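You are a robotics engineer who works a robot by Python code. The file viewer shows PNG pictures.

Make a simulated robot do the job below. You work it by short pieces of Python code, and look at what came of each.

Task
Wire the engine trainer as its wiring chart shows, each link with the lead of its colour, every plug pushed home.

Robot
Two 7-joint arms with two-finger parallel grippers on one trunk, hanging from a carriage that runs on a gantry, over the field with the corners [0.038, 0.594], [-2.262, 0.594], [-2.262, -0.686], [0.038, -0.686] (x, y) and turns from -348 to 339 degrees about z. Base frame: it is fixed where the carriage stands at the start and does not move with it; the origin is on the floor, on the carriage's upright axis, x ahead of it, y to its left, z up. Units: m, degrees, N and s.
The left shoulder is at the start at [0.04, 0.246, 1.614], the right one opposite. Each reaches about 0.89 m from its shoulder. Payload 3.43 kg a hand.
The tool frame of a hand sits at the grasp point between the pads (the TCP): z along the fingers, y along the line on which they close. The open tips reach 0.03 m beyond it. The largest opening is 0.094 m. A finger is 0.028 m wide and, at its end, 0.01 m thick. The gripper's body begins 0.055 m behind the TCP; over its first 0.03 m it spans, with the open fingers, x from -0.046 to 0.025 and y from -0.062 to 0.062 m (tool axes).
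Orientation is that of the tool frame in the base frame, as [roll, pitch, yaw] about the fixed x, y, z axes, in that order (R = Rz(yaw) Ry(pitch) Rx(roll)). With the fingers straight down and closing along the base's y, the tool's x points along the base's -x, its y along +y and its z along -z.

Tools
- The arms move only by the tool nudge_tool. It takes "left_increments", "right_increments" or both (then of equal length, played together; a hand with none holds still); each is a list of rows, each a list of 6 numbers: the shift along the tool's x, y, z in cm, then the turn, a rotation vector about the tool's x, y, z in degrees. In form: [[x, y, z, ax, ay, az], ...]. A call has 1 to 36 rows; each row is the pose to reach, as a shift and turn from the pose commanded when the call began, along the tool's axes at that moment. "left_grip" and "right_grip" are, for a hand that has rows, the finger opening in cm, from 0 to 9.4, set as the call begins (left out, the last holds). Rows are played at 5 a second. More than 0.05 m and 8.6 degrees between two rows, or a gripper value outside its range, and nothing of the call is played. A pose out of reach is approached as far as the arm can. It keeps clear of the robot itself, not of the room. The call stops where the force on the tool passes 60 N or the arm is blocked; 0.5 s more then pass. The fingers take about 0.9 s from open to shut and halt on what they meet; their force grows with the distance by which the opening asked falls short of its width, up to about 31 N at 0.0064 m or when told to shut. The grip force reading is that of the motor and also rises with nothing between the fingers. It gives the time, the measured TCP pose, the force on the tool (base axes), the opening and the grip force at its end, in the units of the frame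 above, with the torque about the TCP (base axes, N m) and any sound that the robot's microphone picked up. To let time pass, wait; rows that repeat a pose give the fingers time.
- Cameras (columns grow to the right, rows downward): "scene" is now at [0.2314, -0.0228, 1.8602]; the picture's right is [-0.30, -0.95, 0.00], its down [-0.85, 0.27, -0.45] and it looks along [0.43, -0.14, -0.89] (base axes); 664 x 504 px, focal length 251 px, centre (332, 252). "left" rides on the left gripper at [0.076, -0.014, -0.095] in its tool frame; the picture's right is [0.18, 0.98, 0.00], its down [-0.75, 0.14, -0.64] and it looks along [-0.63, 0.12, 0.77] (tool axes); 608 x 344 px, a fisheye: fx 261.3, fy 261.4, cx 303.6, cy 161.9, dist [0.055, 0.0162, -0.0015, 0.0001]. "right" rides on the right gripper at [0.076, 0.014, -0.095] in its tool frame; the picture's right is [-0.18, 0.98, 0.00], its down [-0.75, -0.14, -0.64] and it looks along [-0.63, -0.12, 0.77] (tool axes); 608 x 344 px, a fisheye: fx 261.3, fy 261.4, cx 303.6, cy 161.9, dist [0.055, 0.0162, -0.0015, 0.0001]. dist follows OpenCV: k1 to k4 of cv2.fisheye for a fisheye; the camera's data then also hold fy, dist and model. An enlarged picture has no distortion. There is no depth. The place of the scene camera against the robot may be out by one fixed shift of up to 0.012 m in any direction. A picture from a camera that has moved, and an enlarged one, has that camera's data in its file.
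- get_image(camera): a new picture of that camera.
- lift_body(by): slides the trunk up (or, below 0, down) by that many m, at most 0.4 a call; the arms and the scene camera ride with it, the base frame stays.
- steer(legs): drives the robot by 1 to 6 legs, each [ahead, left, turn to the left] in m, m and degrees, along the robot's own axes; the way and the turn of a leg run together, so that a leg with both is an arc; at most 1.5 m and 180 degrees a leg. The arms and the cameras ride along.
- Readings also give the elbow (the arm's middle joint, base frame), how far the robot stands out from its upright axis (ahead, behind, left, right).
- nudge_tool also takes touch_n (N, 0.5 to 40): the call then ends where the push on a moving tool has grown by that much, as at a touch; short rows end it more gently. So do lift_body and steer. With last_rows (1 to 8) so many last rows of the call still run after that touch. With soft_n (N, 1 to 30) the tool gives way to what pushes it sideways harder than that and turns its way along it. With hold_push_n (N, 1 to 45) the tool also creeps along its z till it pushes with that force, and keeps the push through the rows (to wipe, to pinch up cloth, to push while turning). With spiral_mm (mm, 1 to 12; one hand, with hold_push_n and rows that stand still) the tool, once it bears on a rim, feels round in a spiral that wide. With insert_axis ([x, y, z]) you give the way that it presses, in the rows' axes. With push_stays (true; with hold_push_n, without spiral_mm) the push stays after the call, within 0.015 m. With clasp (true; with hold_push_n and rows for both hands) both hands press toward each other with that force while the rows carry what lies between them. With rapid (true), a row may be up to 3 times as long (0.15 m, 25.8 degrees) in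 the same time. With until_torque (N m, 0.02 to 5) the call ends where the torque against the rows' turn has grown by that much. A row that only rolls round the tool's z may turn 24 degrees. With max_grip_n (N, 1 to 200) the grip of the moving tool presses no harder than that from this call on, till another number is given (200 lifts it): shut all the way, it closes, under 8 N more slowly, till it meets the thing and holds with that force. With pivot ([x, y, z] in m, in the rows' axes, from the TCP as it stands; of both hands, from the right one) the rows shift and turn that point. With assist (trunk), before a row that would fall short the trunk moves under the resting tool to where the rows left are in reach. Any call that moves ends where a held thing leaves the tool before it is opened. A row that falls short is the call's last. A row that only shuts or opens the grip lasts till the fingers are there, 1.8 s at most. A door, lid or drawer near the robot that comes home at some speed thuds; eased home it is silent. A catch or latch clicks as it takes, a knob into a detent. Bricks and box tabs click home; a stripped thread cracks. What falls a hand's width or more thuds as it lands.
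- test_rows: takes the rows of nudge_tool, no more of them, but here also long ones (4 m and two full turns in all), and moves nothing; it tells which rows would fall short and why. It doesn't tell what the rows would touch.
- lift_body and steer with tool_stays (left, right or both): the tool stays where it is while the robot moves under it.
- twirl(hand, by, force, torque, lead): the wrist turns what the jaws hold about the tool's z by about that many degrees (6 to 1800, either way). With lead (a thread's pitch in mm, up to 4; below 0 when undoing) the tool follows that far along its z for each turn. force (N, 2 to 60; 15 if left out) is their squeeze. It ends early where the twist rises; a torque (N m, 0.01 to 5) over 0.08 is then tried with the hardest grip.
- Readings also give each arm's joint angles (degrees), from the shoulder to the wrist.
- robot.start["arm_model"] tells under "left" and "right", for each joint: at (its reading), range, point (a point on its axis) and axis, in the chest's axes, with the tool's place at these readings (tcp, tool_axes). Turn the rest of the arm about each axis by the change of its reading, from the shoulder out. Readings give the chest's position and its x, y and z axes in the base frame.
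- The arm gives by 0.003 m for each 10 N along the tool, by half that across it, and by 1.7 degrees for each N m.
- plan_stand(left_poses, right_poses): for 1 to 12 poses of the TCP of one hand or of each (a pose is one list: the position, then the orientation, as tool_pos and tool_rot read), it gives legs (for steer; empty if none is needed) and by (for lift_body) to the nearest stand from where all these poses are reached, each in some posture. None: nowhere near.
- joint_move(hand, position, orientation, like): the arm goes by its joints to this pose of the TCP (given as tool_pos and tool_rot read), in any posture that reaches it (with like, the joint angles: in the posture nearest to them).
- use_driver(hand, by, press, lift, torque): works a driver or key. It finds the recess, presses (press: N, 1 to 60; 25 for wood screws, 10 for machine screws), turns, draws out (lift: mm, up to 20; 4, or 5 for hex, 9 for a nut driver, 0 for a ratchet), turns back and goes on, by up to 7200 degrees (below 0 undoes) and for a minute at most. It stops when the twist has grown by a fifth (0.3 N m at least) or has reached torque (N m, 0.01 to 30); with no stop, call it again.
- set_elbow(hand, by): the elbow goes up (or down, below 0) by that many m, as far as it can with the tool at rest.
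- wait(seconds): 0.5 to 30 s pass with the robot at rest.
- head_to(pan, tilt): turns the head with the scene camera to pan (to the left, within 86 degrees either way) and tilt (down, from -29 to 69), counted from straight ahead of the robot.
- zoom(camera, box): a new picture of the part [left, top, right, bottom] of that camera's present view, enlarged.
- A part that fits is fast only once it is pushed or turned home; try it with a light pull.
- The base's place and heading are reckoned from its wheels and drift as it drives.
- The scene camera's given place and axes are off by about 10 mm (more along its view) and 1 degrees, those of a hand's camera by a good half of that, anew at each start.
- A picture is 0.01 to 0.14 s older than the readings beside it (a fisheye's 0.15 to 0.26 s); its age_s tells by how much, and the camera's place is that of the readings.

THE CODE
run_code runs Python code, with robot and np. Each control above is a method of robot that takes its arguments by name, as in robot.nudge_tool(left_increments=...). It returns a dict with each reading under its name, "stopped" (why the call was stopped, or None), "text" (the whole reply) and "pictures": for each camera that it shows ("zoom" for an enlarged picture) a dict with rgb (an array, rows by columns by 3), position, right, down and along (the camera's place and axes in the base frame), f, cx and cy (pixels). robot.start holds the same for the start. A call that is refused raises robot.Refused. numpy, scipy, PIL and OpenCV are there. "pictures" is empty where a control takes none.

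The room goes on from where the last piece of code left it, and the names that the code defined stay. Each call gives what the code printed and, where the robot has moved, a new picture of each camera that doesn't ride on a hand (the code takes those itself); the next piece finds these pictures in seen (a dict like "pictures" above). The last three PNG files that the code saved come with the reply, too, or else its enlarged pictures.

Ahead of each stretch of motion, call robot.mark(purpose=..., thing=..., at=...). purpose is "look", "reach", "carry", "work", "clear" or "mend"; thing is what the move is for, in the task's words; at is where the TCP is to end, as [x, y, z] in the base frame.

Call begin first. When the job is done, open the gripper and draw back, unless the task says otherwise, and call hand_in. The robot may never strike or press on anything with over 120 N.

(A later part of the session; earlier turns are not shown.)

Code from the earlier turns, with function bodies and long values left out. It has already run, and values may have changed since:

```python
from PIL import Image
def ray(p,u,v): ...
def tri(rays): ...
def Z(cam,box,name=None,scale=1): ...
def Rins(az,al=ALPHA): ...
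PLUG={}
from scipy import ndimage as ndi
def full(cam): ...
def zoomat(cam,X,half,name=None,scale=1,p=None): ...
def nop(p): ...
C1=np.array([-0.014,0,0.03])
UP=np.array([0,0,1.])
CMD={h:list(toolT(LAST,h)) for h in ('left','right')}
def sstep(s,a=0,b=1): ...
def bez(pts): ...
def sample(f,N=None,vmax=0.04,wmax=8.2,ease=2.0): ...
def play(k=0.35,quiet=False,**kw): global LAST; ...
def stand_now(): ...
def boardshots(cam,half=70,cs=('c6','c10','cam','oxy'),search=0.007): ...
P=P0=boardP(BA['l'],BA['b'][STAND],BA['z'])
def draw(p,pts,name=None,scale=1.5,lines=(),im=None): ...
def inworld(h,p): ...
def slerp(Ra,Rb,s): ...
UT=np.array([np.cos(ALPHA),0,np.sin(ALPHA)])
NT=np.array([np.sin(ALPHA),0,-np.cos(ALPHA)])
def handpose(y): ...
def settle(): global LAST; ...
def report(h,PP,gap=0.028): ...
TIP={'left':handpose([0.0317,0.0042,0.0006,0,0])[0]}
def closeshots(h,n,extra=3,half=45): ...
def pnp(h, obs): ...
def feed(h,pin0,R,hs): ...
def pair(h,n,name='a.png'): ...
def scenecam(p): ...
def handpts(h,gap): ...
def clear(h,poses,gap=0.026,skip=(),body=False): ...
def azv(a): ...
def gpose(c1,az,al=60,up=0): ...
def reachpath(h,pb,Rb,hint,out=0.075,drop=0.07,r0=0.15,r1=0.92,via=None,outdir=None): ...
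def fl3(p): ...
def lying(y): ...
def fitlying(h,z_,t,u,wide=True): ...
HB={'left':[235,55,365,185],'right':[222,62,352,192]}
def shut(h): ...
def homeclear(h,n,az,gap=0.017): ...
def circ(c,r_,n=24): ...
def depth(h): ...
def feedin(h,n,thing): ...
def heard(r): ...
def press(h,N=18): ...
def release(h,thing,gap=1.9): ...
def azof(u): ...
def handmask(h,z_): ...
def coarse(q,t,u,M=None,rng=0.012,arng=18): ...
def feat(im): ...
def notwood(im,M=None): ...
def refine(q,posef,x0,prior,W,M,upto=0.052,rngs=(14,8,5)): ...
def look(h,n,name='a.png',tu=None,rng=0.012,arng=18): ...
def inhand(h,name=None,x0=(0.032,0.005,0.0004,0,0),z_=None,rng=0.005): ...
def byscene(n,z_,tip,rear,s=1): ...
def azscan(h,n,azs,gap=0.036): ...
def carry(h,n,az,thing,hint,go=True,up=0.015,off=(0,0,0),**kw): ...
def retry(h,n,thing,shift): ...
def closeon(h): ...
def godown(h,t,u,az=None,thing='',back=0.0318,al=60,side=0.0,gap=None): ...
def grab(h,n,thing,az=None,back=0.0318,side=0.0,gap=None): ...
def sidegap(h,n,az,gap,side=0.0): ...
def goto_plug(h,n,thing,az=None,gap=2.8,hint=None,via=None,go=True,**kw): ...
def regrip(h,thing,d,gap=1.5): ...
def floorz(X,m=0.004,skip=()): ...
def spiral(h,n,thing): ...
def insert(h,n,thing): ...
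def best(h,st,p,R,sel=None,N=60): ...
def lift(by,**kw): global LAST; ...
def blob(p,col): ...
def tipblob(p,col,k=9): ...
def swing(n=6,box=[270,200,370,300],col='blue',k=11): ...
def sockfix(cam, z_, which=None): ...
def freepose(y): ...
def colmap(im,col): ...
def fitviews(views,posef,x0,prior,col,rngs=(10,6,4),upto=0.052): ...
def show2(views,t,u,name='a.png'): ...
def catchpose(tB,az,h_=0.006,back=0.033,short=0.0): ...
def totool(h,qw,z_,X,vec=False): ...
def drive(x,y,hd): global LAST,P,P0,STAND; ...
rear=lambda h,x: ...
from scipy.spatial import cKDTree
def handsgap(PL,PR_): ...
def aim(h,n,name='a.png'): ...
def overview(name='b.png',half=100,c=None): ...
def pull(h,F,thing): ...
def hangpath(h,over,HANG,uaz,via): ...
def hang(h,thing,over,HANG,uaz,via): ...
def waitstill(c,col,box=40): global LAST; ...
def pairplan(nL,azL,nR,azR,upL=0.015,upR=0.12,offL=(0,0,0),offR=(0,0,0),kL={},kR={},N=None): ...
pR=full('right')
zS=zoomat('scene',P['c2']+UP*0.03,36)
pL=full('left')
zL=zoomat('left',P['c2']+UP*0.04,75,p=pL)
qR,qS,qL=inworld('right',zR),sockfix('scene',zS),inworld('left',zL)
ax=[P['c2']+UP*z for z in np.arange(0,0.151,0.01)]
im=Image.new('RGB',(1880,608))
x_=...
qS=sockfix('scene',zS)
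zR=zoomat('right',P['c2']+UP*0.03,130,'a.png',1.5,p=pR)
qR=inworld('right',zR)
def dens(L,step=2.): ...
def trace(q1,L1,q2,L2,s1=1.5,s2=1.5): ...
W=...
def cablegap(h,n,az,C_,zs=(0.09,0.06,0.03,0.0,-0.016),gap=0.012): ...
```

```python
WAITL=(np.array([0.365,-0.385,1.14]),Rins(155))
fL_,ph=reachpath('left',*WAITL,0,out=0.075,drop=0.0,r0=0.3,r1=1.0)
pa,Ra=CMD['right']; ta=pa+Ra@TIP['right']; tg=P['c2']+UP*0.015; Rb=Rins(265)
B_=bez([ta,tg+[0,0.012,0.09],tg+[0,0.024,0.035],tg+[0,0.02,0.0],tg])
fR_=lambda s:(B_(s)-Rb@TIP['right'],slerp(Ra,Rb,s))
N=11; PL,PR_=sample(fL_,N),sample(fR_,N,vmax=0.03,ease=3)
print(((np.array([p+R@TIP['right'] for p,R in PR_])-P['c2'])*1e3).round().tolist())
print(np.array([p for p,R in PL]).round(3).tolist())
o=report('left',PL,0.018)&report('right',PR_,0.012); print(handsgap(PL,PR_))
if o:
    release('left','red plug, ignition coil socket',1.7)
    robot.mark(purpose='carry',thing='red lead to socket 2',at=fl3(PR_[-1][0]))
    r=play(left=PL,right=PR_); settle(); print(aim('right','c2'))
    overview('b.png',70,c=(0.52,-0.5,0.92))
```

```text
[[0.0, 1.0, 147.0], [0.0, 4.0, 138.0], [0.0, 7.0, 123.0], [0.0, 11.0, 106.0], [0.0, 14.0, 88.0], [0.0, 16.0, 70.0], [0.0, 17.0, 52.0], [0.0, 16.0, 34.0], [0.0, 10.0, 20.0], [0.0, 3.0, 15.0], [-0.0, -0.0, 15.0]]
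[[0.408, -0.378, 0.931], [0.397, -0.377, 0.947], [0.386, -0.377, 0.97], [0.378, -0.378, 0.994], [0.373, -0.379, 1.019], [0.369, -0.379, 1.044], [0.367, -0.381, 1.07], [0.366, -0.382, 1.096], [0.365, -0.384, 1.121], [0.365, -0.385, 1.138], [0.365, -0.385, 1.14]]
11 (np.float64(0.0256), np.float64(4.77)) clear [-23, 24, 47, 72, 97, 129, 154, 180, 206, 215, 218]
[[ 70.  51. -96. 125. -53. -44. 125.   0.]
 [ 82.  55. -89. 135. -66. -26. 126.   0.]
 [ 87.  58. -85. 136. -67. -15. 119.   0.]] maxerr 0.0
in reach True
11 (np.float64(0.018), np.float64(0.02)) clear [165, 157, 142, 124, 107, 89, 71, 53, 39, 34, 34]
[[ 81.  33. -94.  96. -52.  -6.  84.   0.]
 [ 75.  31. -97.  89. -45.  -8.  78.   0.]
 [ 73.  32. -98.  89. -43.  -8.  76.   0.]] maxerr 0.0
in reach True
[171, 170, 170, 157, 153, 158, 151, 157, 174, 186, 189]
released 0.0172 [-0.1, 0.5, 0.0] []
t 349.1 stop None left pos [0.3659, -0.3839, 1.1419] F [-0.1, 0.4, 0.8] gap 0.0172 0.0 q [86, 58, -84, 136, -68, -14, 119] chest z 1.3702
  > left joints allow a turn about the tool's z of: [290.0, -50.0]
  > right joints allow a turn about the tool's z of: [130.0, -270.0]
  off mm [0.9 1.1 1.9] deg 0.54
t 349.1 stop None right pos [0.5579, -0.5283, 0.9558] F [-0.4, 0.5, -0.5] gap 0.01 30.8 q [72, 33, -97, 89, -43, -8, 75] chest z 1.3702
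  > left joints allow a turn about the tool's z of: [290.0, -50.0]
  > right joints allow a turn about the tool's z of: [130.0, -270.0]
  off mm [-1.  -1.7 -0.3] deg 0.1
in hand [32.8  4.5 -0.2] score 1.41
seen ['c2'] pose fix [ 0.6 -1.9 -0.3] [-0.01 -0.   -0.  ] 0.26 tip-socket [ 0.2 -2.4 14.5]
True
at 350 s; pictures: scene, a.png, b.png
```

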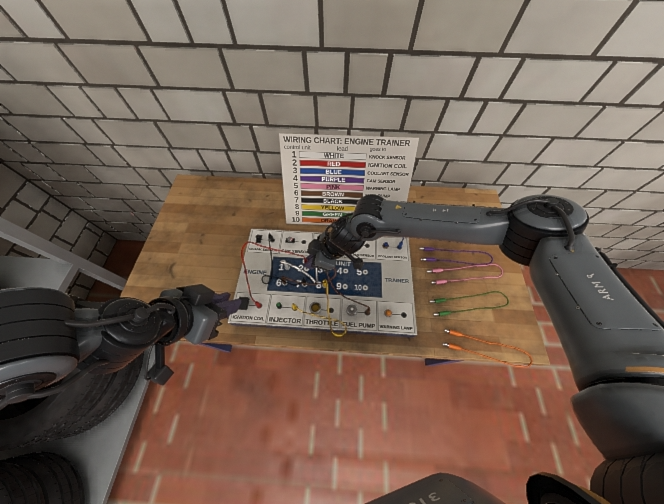

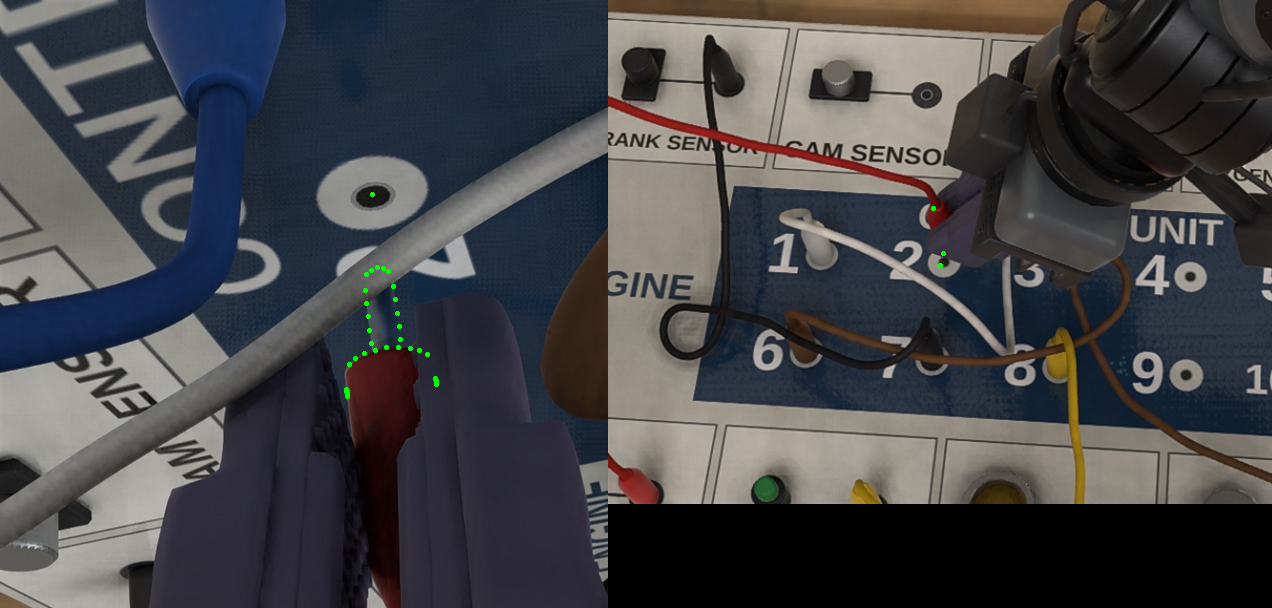

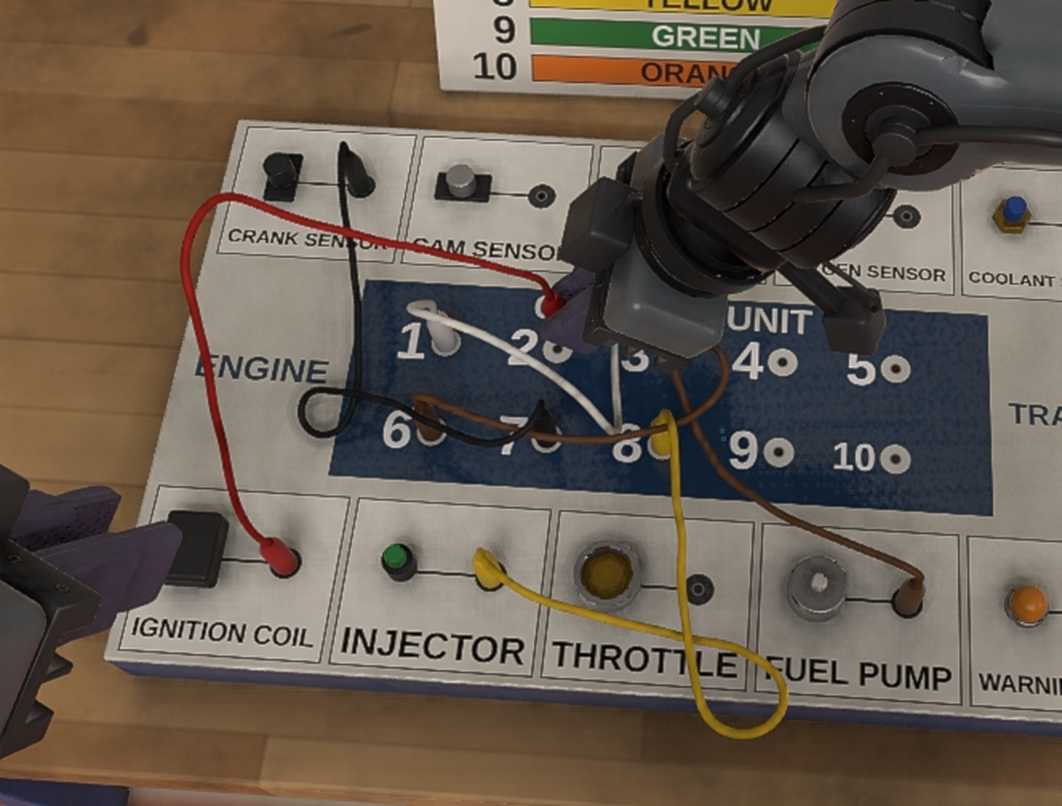

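```python
print(insert('right','c2','red plug, socket 2'))
```

```text
fed 8.6 stop False F [-1.7, 1.0, 1.9]
pressed 16.8 F [-7.2, -3.6, 19.8] ['heard: snap'] None
pulled: depth 16.5 F [-1.2, 3.8, -3.6] []
True
at 354 s; pictures: scene, a.png
```

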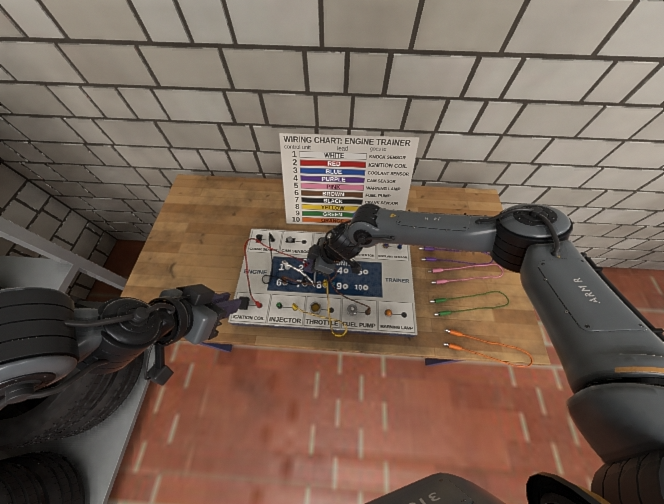

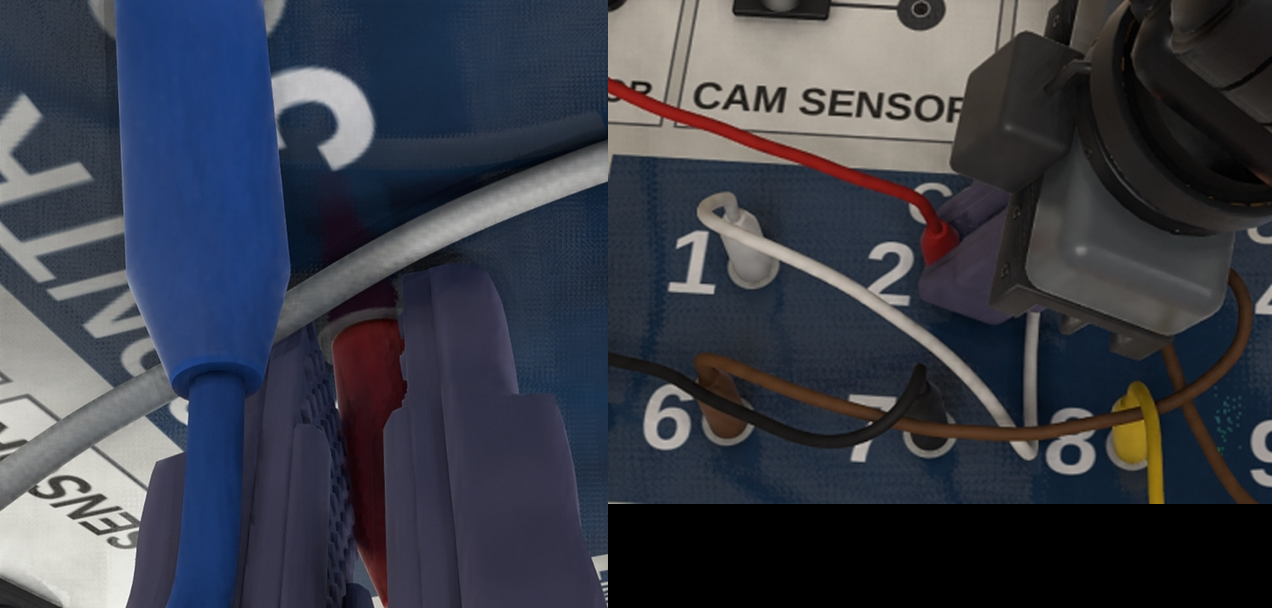

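```python
print({k:(v[0].round(3).tolist(),round(azof(v[1]))) for k,v in PLUG.items() if k[:3] in('pur','pin','gre','ora')})
print(sidegap('right','purple1',89,0.028))
goto_plug('right','purple1','purple lead',hint=-170,via=[(0.55,-0.70,1.17),(0.60,-0.93,1.10)],go=False)
t,u=PLUG['purple1']; pb,Rb=gpose(t-0.036*u+0.004*u,azof(u),60,0.045)
f,ph=reachpath('right',pb,Rb,-170,via=[(0.55,-0.70,1.17),(0.60,-0.93,1.10)]); PP=sample(f)
cam=lambda h,x: x[0]+x[1]@np.array([0.076,0.014 if h=='right' else -0.014,-0.095])
print([(np.round(x[0]+x[1]@[0,0,0.03],2).tolist(),np.round(cam('right',x),2).tolist()) for x in PP[::2]])
for az in (80,100,120,140,170):
    R=Rins(az); p=P['cam']-UP*0.016-R@TIP['left']; print('L cam',az,best('left',stand_now(),p,R),homeclear('left','cam',az))
for az in (235,265,290):
    R=Rins(az); p=P['cam']-UP*0.016-R@TIP['right']; print('R cam',az,best('right',stand_now(),p,R),homeclear('right','cam',az))
```

```text
{'orange1': ([0.369, -0.922, 0.853], 77), 'orange2': ([0.409, -0.931, 0.853], 76), 'green1': ([0.453, -0.908, 0.853], 100), 'green2': ([0.492, -0.899, 0.853], 100), 'pink1': ([0.555, -0.91, 0.853], 100), 'pink2': ([0.595, -0.902, 0.853], 99), 'purple1': ([0.64, -0.885, 0.853], 89), 'purple2': ([0.68, -0.884, 0.853], 90)}
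67.4
roll -183
28 (np.float64(0.0364), np.float64(7.96)) clear [10, 25, 21, 49, 75, 112, 123, 132, 141, 148, 154, 158, 162, 165, 165, 162, 158, 153, 159, 174, 170, 159, 145, 129, 110, 85, 56, 46]
[[  85.   67.  -99.  114.  -41.    6.   14.    0.]
 [  85.   86. -106.  103.  -35.   34.  -77.    0.]
 [  59.   68. -111.   62.    5.   60. -127.    0.]] maxerr 0.0
in reach True
[([0.56, -0.52, 0.91], [0.53, -0.64, 0.98]), ([0.56, -0.55, 0.96], [0.53, -0.68, 1.03]), ([0.56, -0.58, 1.0], [0.56, -0.72, 1.06]), ([0.56, -0.62, 1.03], [0.58, -0.75, 1.09]), ([0.56, -0.65, 1.05], [0.6, -0.78, 1.11]), ([0.57, -0.69, 1.06], [0.62, -0.81, 1.13]), ([0.57, -0.73, 1.07], [0.64, -0.84, 1.14]), ([0.58, -0.76, 1.07], [0.65, -0.86, 1.15]), ([0.59, -0.8, 1.07], [0.66, -0.89, 1.16]), ([0.6, -0.83, 1.06], [0.67, -0.91, 1.16]), ([0.61, -0.86, 1.04], [0.66, -0.93, 1.15]), ([0.62, -0.89, 1.01], [0.66, -0.96, 1.14]), ([0.63, -0.9, 0.97], [0.65, -0.97, 1.1]), ([0.64, -0.91, 0.92], [0.65, -0.98, 1.05])]
L cam 80 None (np.float64(1.2), 'cam')
L cam 100 None (np.float64(1.2), 'cam')
L cam 120 ([80, -3, -132, 39, -21, 34, 79], 14) (np.float64(0.5), 'cam')
L cam 140 ([75, 5, -106, 50, -38, 6, 77], 28) (np.float64(1.2), 'cam')
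L cam 170 ([63, 7, -84, 58, -44, -28, 91], 29) (np.float64(10.4), 'cam')
R cam 235 ([61, 23, -80, 70, -45, -25, 84], 39) (np.float64(8.4), 'knock')
R cam 265 ([75, 20, -106, 59, -37, 10, 69], 39) (np.float64(16.2), 'knock')
R cam 290 ([80, 8, -126, 40, -30, 40, 56], 20) (np.float64(13.2), 'knock')
at 354 s; pictures: scene
```

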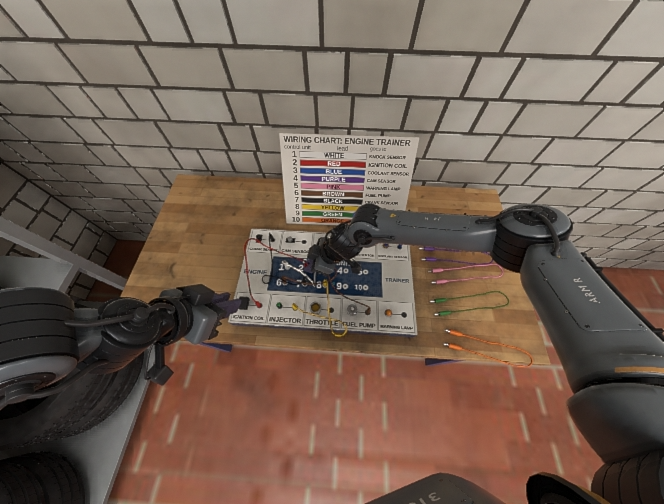

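```python
release('right','red plug, socket 2',1.8)
goto_plug('right','purple1','purple lead',hint=-170,via=[(0.55,-0.68,1.19),(0.60,-0.93,1.10)],outdir=(0,-0.4,0.92),out=0.10)
overview('b.png',100)
```

```text
released 0.0182 [-0.2, 0.1, -0.7] []
roll -183
28 (np.float64(0.0394), np.float64(8.08)) clear [12, 37, 75, 100, 101, 132, 143, 153, 161, 167, 172, 176, 178, 180, 179, 175, 170, 164, 162, 174, 176, 163, 149, 132, 111, 85, 56, 46]
[[  86.   65.  -97.  114.  -43.    6.   19.    0.]
 [  85.   86. -104.  104.  -36.   33.  -75.    0.]
 [  59.   68. -110.   62.    4.   60. -128.    0.]] maxerr 0.0
in reach True
t 362.3 stop None right pos [0.6408, -0.9357, 0.9281] F [-0.2, -0.6, 1.2] gap 0.0278 0.1 q [56, 68, -104, 62, -4, 60, -134] chest z 1.3736
  > right joints allow a turn about the tool's z of: [360.0, -90.0]
  off mm [1.5 0.2 5.8] deg 0.42
purple1 [ 0.6345 -0.8794  0.855 ] az 89.8 moved [-5.5  5.5  2.3] score 0.96 fit 1.81 36
at 363 s; pictures: scene, a.png, b.png
```

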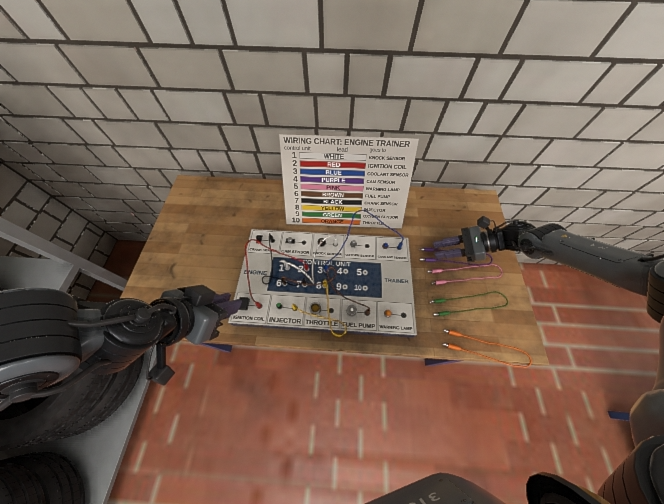

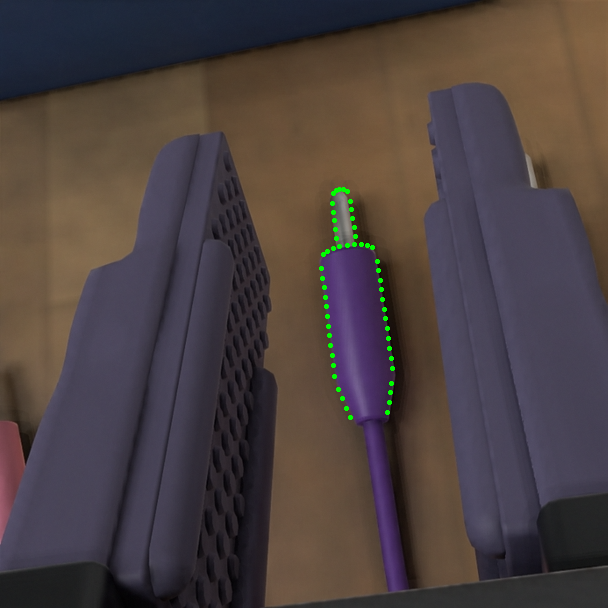

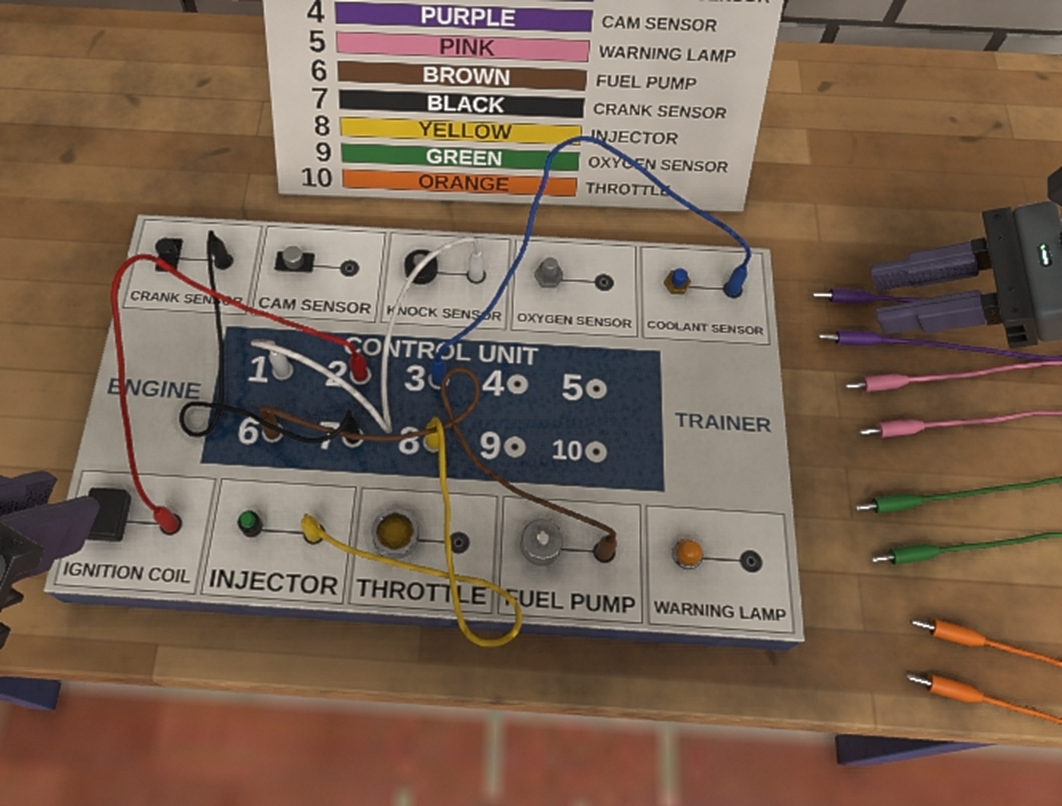

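```python
print(grab('right','purple1','purple lead, first plug'))
```

```text
body clear 14
corner z 0.8506 touched True [0.4, 0.4, -0.4]
gap 0.0099 30.5
in hand [31.8  4.5 -0. ] score 1.5
True
at 368 s; pictures: scene, b.png
```

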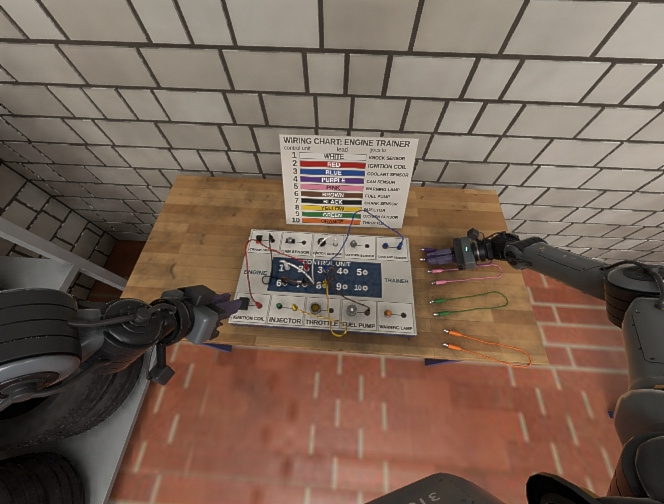

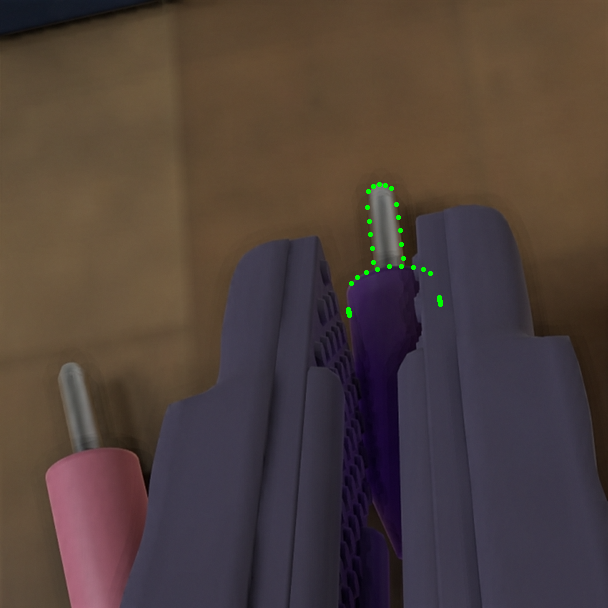

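```python
pL=full('left'); c=np.array([0.57,-0.46,0.95])
zL=zoomat('left',c,125,'a.png',1.5,p=pL); zS=zoomat('scene',c+[0,0,-0.01],52,'b.png',1.5)
qL,qS=inworld('left',zL),sockfix('scene',zS); print(zL['rgb'].shape)
```

```text
no fix for scene
(608, 608, 3)
at 368 s; pictures: a.png, b.png
```

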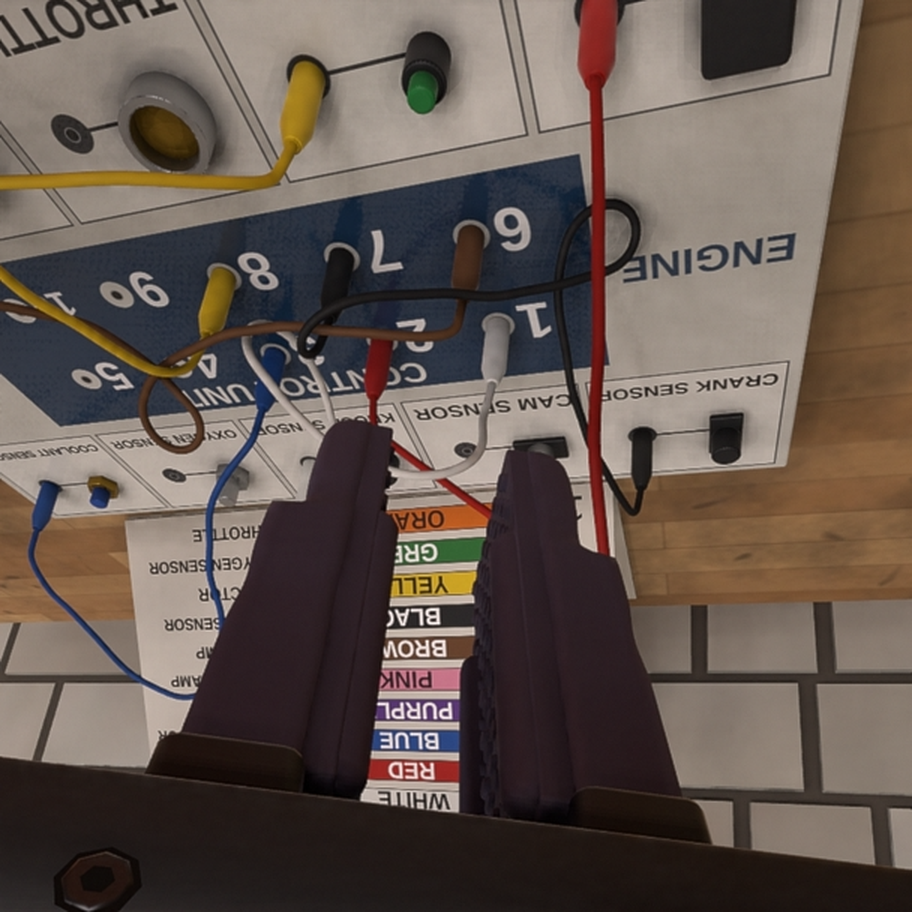

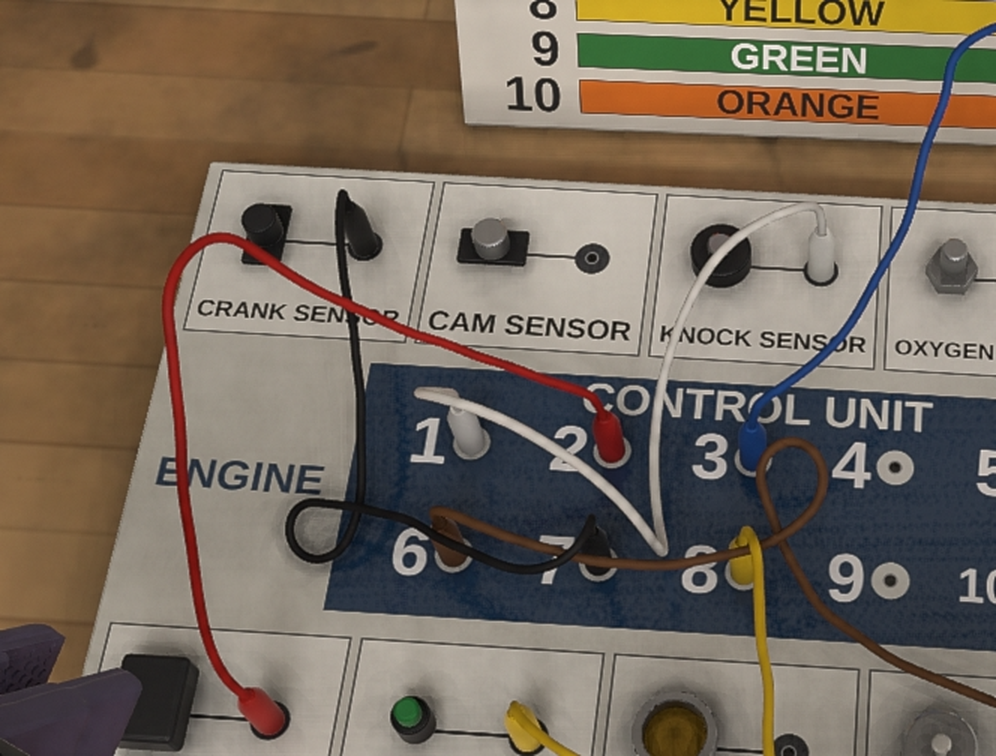

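```python
boardshots('scene',55); qS=sockfix('scene',zS)
CAB={}
CAB['red']=np.r_[trace(qL,[(373,400),(374,425),(395,447),(440,480),(490,518)],qS,[(603,412),(590,393),(540,378),(470,355),(400,326),(340,302)]),
  trace(qL,[(597,85),(597,200),(597,330),(594,450),(602,555)],qS,[(243,690),(215,660),(198,590),(183,480),(175,380),(169,300),(180,262)])]
CAB['black']=trace(qL,[(640,490),(636,512),(612,488),(585,435),(568,370),(559,290),(570,232),(600,205),(628,208),(637,235),(622,265),(580,281),(500,296),(400,294),(335,303),(308,325),(305,352),(318,350),(325,320)],
   qS,[(350,205),(342,195),(341,240),(350,310),(358,390),(361,470),(352,530),(335,555),(312,558),(292,540),(294,513),(320,501),(380,512),(430,535),(480,563),(525,570),(565,553),(590,520),(594,530)])
CAB['blue']=trace(qL,[(263,405),(255,440),(225,475),(212,510),(210,570),(222,630)],qS,[(755,420),(765,395),(810,365),(850,325),(885,265),(912,210),(930,130),(950,70)])
CAB['brown']=trace(qL,[(464,295),(455,332),(400,333),(300,326),(235,333),(180,356),(148,385),(144,415),(165,442),(192,447),(199,425),(180,392),(130,350),(70,322),(5,306)],
   qS,[(440,520),(440,510),(500,535),(580,558),(660,566),(730,556),(780,538),(815,505),(822,470),(800,443),(772,447),(763,480),(778,535),(810,600),(860,640),(930,672),(990,697)])
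CAB['white']=W
for k,v in CAB.items(): print(k,((v-P['cam'])[::max(1,len(v)//14)]*1e3).round().astype(int).tolist())
```

```text
scene {'cam': [1.8, -1.6], 'c4': [1.8, -1.5], 'c9': [1.8, -1.4], 'thr': [1.7, -1.4], 'oxy': [1.6, -1.5], 'c5': [1.7, -1.4], 'c10': [1.7, -1.3], 'warn': [1.6, -1.3]}
red [[-94, -19, 35], [-94, -9, 59], [-97, 7, 75], [-98, 23, 89], [-98, 39, 103], [-222, 107, 38], [-222, 108, 59], [-220, 108, 77], [-214, 108, 89], [-208, 108, 102], [-201, 108, 115], [-195, 107, 127], [-188, 106, 139], [-179, 106, 151], [-169, 106, 162]]
black [[1, 106, 35], [-33, 98, 60], [-63, 89, 57], [-90, 84, 49], [-115, 81, 35], [-140, 82, 21], [-156, 93, 10], [-144, 112, 2], [-134, 101, 15], [-140, 74, 26], [-152, 49, 39], [-165, 25, 47], [-169, -1, 50], [-167, -15, 61], [-148, -22, 41]]
blue [[-92, -84, 30], [-91, -86, 45], [-95, -88, 63], [-103, -89, 81], [-93, -98, 78], [-82, -107, 70], [-74, -114, 74], [-65, -122, 75], [-56, -127, 79], [-47, -132, 84], [-38, -137, 89], [-29, -141, 94], [-19, -144, 99], [-9, -146, 105], [0, -148, 112], [10, -151, 113]]
brown [[-145, 42, 31], [-151, 34, 54], [-159, 13, 59], [-164, -9, 57], [-167, -31, 57], [-168, -53, 58], [-164, -74, 60], [-160, -95, 71], [-143, -111, 66], [-125, -109, 75], [-127, -92, 75], [-142, -94, 61], [-162, -103, 57], [-180, -114, 58], [-193, -131, 57]]
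white [[-97, 41, 39], [-105, 45, 73], [-115, 42, 106], [-125, 15, 116], [-133, -7, 111], [-139, -21, 102], [-146, -32, 92], [-154, -41, 84], [-158, -47, 69], [-145, -43, 51], [-128, -39, 49], [-109, -37, 53], [-89, -38, 58], [-68, -43, 62], [-51, -51, 68]]
at 368 s; pictures: 762_zoom.png, 763_zoom.png, 764_zoom.png
```

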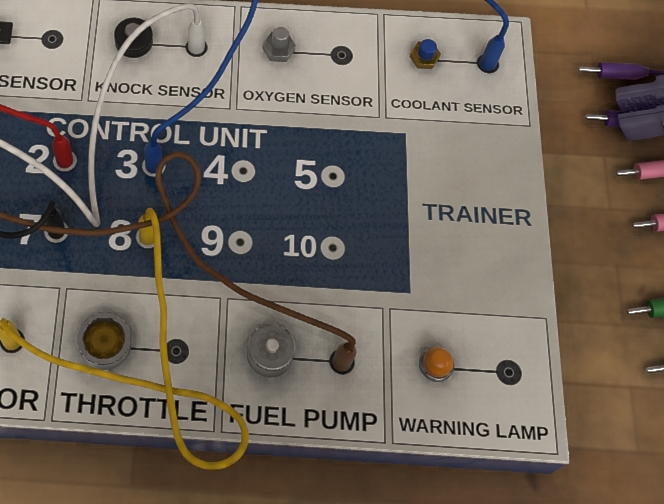

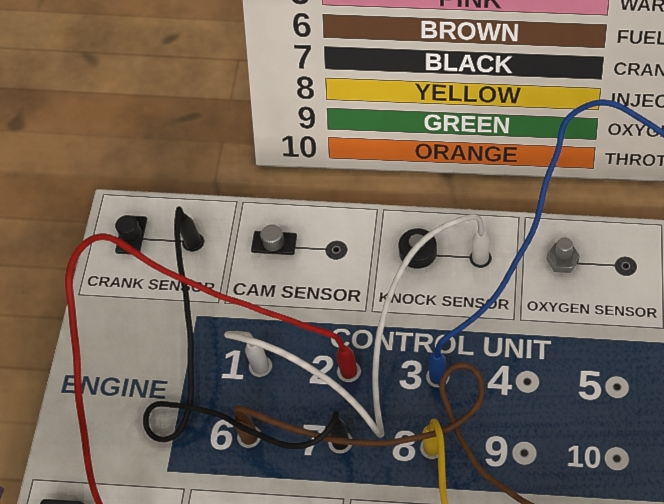

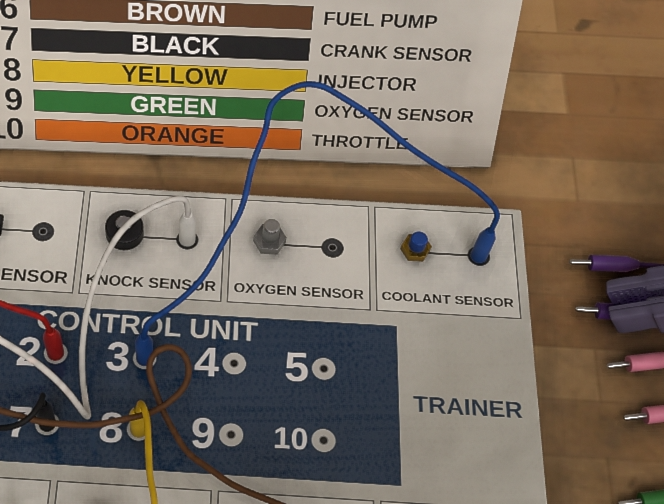

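```python
def colmap(im,col):
    a=ndi.gaussian_filter(im.astype(float),(0.8,0.8,0))+6; R_,G_,B_=a[...,0],a[...,1],a[...,2]
    return {'blue':lambda:(B_-np.maximum(R_,G_))/60,'red':lambda:(R_-np.maximum(B_,G_))/90,'purple':lambda:(np.minimum(R_*1.3,B_)-G_)/50,
            'green':lambda:(G_-np.maximum(R_,B_))/50,'orange':lambda:(R_-B_-0.6*np.abs(G_-0.42*R_)*2)/140,'pink':lambda:(R_-G_+0.5*(B_-G_))/80}[col]()
HANG=np.array([0.47,-0.545,1.475])
if hang('right','purple lead',(0.675,-0.91),HANG,100,(0.45,-0.86)):
    a=waitstill(np.array([0.478,-0.588,1.03]),'purple')
    overview('b.png',110,c=(0.55,-0.72,0.9))
```

```text
[[0.64, -0.93, 0.88], [0.64, -0.93, 0.93], [0.64, -0.93, 1.03], [0.64, -0.92, 1.14], [0.65, -0.92, 1.26], [0.63, -0.9, 1.38], [0.58, -0.85, 1.47], [0.51, -0.76, 1.49], [0.48, -0.65, 1.48], [0.47, -0.57, 1.48], [0.47, -0.55, 1.48]]
31 (np.float64(0.0392), np.float64(1.23)) clear [5, 14, 29, 50, 77, 110, 149, 188, 228, 267, 306, 345, 384, 423, 462, 500, 536, 567, 550, 564, 572, 574, 573, 571, 568, 553, 562, 559, 545, 550, 554]
[[  96.   86. -103.   87.  -50.   54. -141.    0.]
 [ 135.   79.  -93.  105.  -67.   57. -104.    0.]
 [ 124.   52.  -90.  114.  -37.   32.  -72.    0.]] maxerr 0.0
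in reach True
t 374.1 stop None right pos [0.4724, -0.5434, 1.4725] F [-0.3, -0.8, -0.8] gap 0.0099 30.9 q [126, 52, -93, 114, -34, 32, -71] chest z 1.3736
  > right joints allow a turn about the tool's z of: [250.0, -110.0]
  off mm [ 2.4  1.6 -2.5] deg 0.28
381.3 0;
at 381 s; pictures: scene, b.png
```

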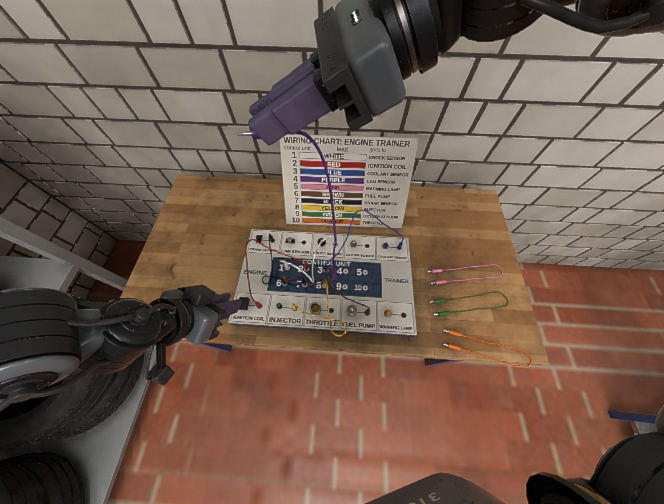

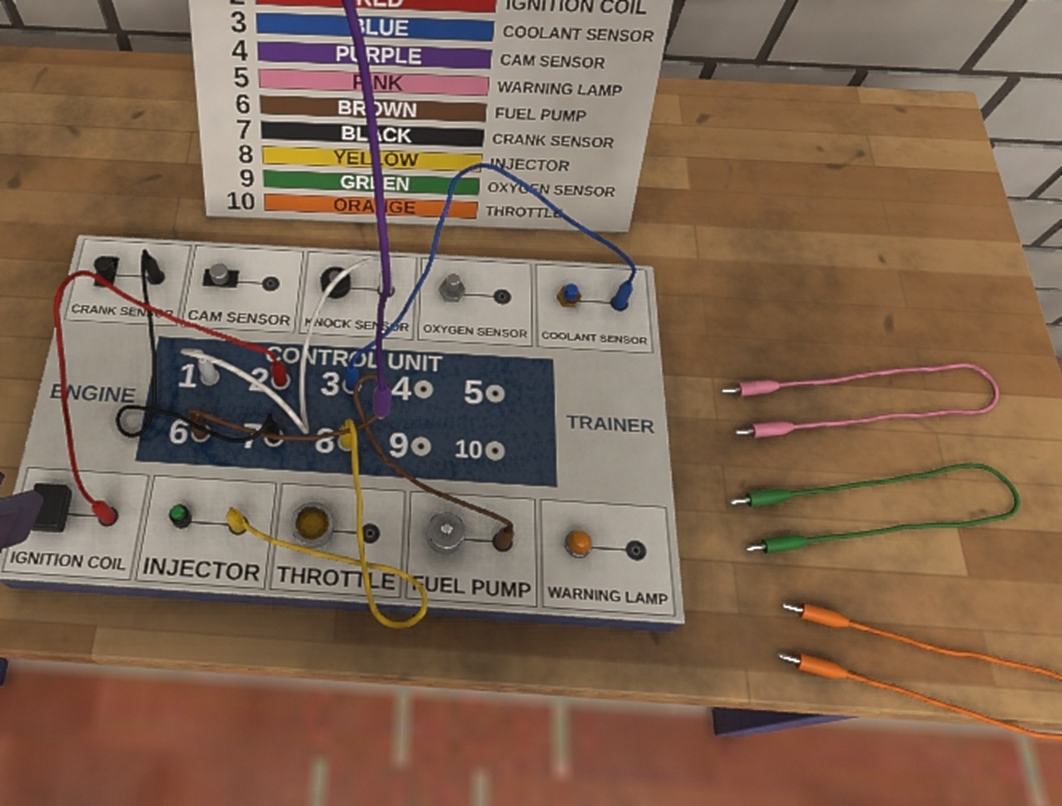

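```python
def hangshots(c,hs=20,hl=40):
    a=zoomat('scene',np.array(c),hs); b=zoomat('left',np.array(c),hl)
    im=Image.new('RGB',(a['rgb'].shape[1]+b['rgb'].shape[1],608)); im.paste(Image.fromarray(a['rgb']),(0,0)); im.paste(Image.fromarray(b['rgb']),(a['rgb'].shape[1],0))
    boardshots('left',45,cs=('cam','knock','oxy','c4','c9','thr','c5')); boardshots('scene',55); im.save('a.png')
    return a,b,sockfix('scene',a),sockfix('left',b)
a,b,qa,qb=hangshots((0.48,-0.59,1.035))
```

```text
left {'c1': [1.0, -1.3], 'oxy': [1.7, -2.7], 'c5': [1.4, -2.4], 'c9': [1.0, -2.1], 'thr': [0.7, -1.7]}
scene {'crank': [2.0, -1.4], 'cam': [1.8, -1.5], 'c4': [1.8, -1.5], 'c9': [1.7, -1.5], 'thr': [1.7, -1.4], 'oxy': [1.6, -1.6], 'c5': [1.7, -1.4], 'c10': [1.7, -1.4], 'warn': [1.5, -1.3]}
at 381 s; pictures: a.png
```

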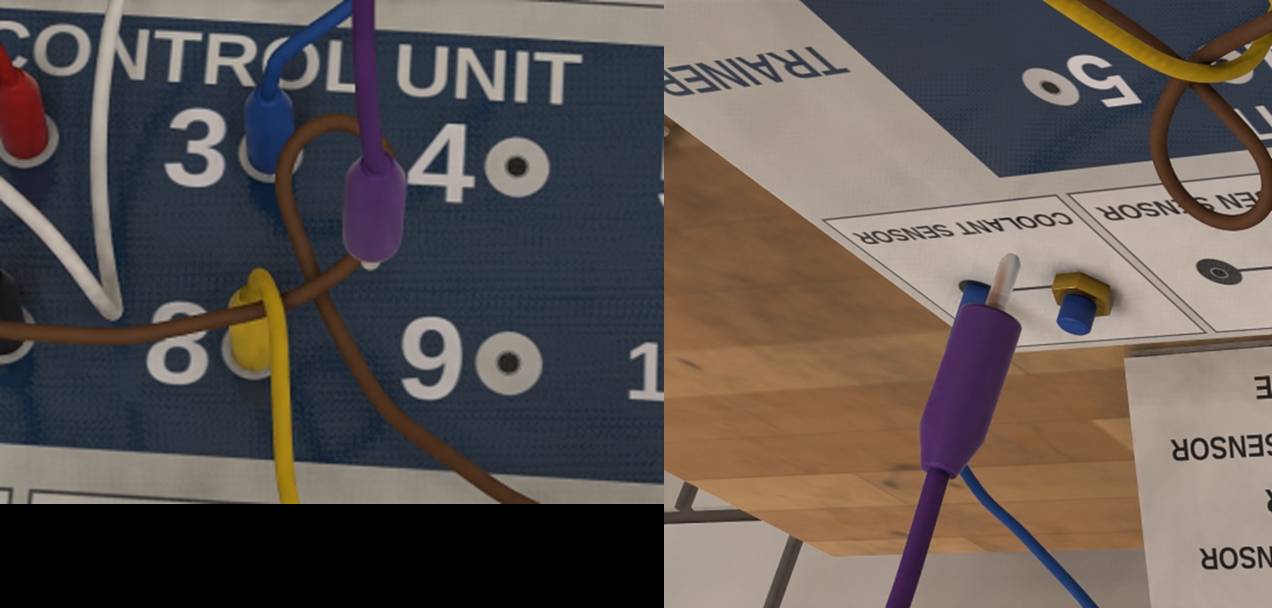

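```python
def fithang(qa,qb,ta,ra,tb,rb,col):
    r_,e=tri([ray(qa,*ra),ray(qb,*rb)]); t_,e2=tri([ray(qa,*ta),ray(qb,*tb)]); u_=(t_-r_)/np.linalg.norm(t_-r_)
    print(t_.round(4),np.round(e+e2,4),round(np.linalg.norm(t_-r_),4)); V=[(qa,None),(qb,None)]
    x,e=fitviews(V,freepose,np.r_[t_,u_[:2]/-u_[2]],np.array([0.003]*3+[0.1]*2),col); t,u=freepose(x); print(t.round(4),u.round(3),round(e,2)); show2(V,t,u); return t,u
tB,uB=fithang(qa,qb,(371,267),(376,162),(348,255),(277,470),'purple')
for az in (175,185,195,205):
    R=Rins(az); print(az,best('left',stand_now(),*catchpose(tB,az)),best('left',stand_now(),P['c4']-UP*0.016-R@TIP['left'],R),homeclear('left','c4',az),cablegap('left','c4',az,np.concatenate(list(CAB.values()))))
print('left pose as seen minus commanded',((qb['position']-inworld('left',b)['position'])*1e3).round(1))
```

```text
[ 0.4838 -0.5954  1.0135] [0.0004 0.0004 0.0001 0.0001] 0.0511
[ 0.4844 -0.5957  1.0133] [-0.     0.011 -1.   ] 0.47
175 ([17, -1, -50, 112, 0, -97, 26], 18) ([49, 0, -77, 75, -48, -57, 101], 23) (np.float64(28.1), 'c8 plug') [39, 21, 7, 6, 3]
185 ([23, 1, -56, 111, 1, -100, 41], 15) ([42, -3, -70, 74, -41, -68, 97], 20) (np.float64(26.0), 'fuel plug') [39, 22, 12, 11, 10]
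195 ([28, 1, -61, 108, 1, -104, 55], 11) ([38, -5, -68, 73, -29, -76, 91], 17) (np.float64(20.0), 'fuel plug') [39, 24, 17, 17, 12]
205 ([104, -15, -115, 98, -74, -17, -153], 8) ([36, -8, -68, 70, -16, -82, 88], 14) (np.float64(17.1), 'fuel plug') [39, 27, 20, 20, 15]
left pose as seen minus commanded [-0.1 -0.3  1. ]
at 381 s; pictures: a.png
```

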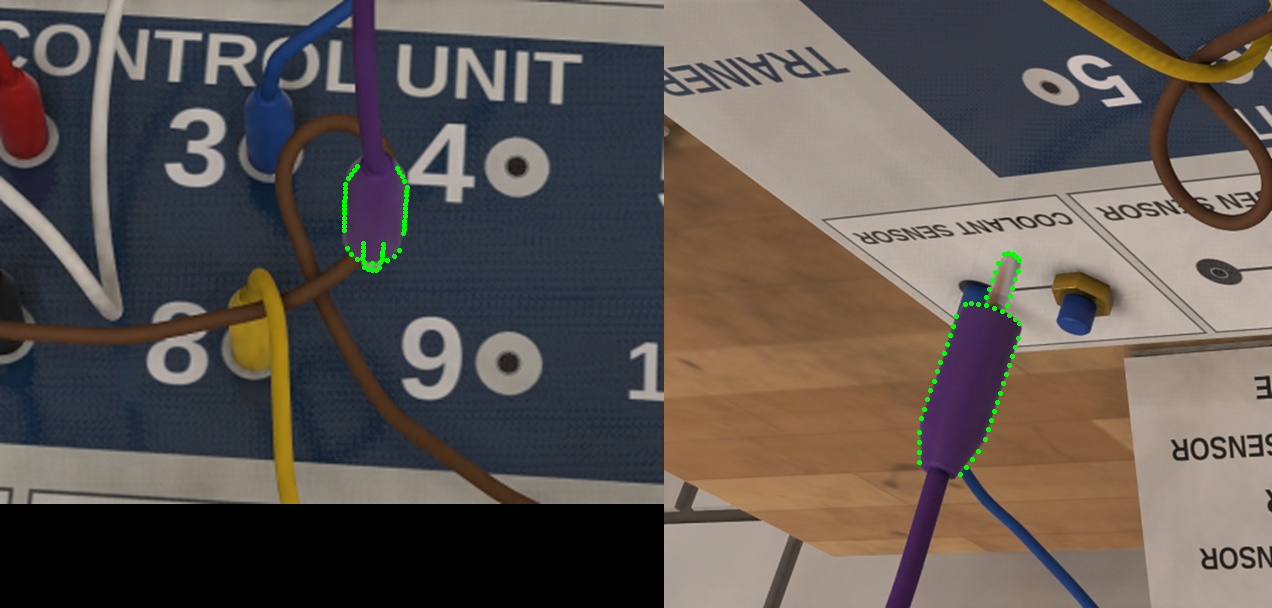

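```python
def tocatch(tB,uB,az,col,thing):
    h='left'; pb,Rb=catchpose(tB,az,back=0.0335); pa,Ra=CMD[h]; d=azv(az)
    B_=bez([pa,(pa+pb)/2+UP*0.01+d*0.04,pb+d*0.075,pb+d*0.04,pb])
    PP=sample(lambda s:(B_(s),slerp(Ra,Rb,sstep(s,0,0.7))),vmax=0.033,ease=4)
    print([(np.array([(tB-p-R@C1)@(R@NT),(tB-p)@R[:,1]])*1e3).round().tolist() for p,R in PP])
    if not report(h,PP,0.032): return None
    print(handsgap(PP,[CMD['right']]*len(PP)))
    robot.mark(purpose='reach',thing=thing,at=fl3(pb))
    r=play(left=PP,left_grip=3.2,k=0.6); settle(); return between(tB,uB,col)
def between(tB,uB,col):
    h='left'; b=Z(h,HB[h]); qw=inworld(h,b)
    x,e=fitviews([(qw,handmask(h,b))],freepose,np.r_[tB,uB[:2]/-uB[2]],np.array([0.0015]*3+[0.03]*2),col,rngs=(24,12,6,4),upto=0.035); t3,u3=freepose(x)
    Xt=totool(h,qw,b,t3); y=np.array([(Xt-C1)@UT,(Xt-C1)@NT,Xt[1]]); print('between pads',(y*1e3).round(1),round(e,2)); show2([(qw,None)],t3,u3); return y
y=tocatch(tB,uB,162,'purple','purple lead, free plug')
```

```text
[[-168.0, -138.0], [-162.0, -128.0], [-151.0, -113.0], [-135.0, -94.0], [-117.0, -72.0], [-97.0, -52.0], [-77.0, -32.0], [-54.0, -15.0], [-30.0, -3.0], [-10.0, -0.0], [2.0, -0.0], [6.0, 0.0]]
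12 (np.float64(0.0319), np.float64(1.62)) clear [217, 213, 207, 197, 186, 174, 162, 138, 131, 144, 143, 143]
[[ 84.  39. -89. 133. -70. -28. 134.   0.]
 [ 81.  15. -93. 116. -72. -36. 145.   0.]
 [ 81.  12. -93. 108. -69. -35. 140.   0.]] maxerr 0.0
in reach True
[225, 219, 211, 200, 193, 190, 191, 194, 193, 192, 190, 190]
t 384.1 stop None left pos [0.4649, -0.5893, 1.0665] F [0.2, -0.4, -0.9] gap 0.0321 0.0 q [83, 12, -95, 108, -67, -33, 141] chest z 1.3731
  > left joints allow a turn about the tool's z of: [320.0, -40.0]
  off mm [ 0.6 -0.2  0.7] deg 0.4
between pads [34.4  6.8 -0. ] 0.32
at 385 s; pictures: scene, a.png
```

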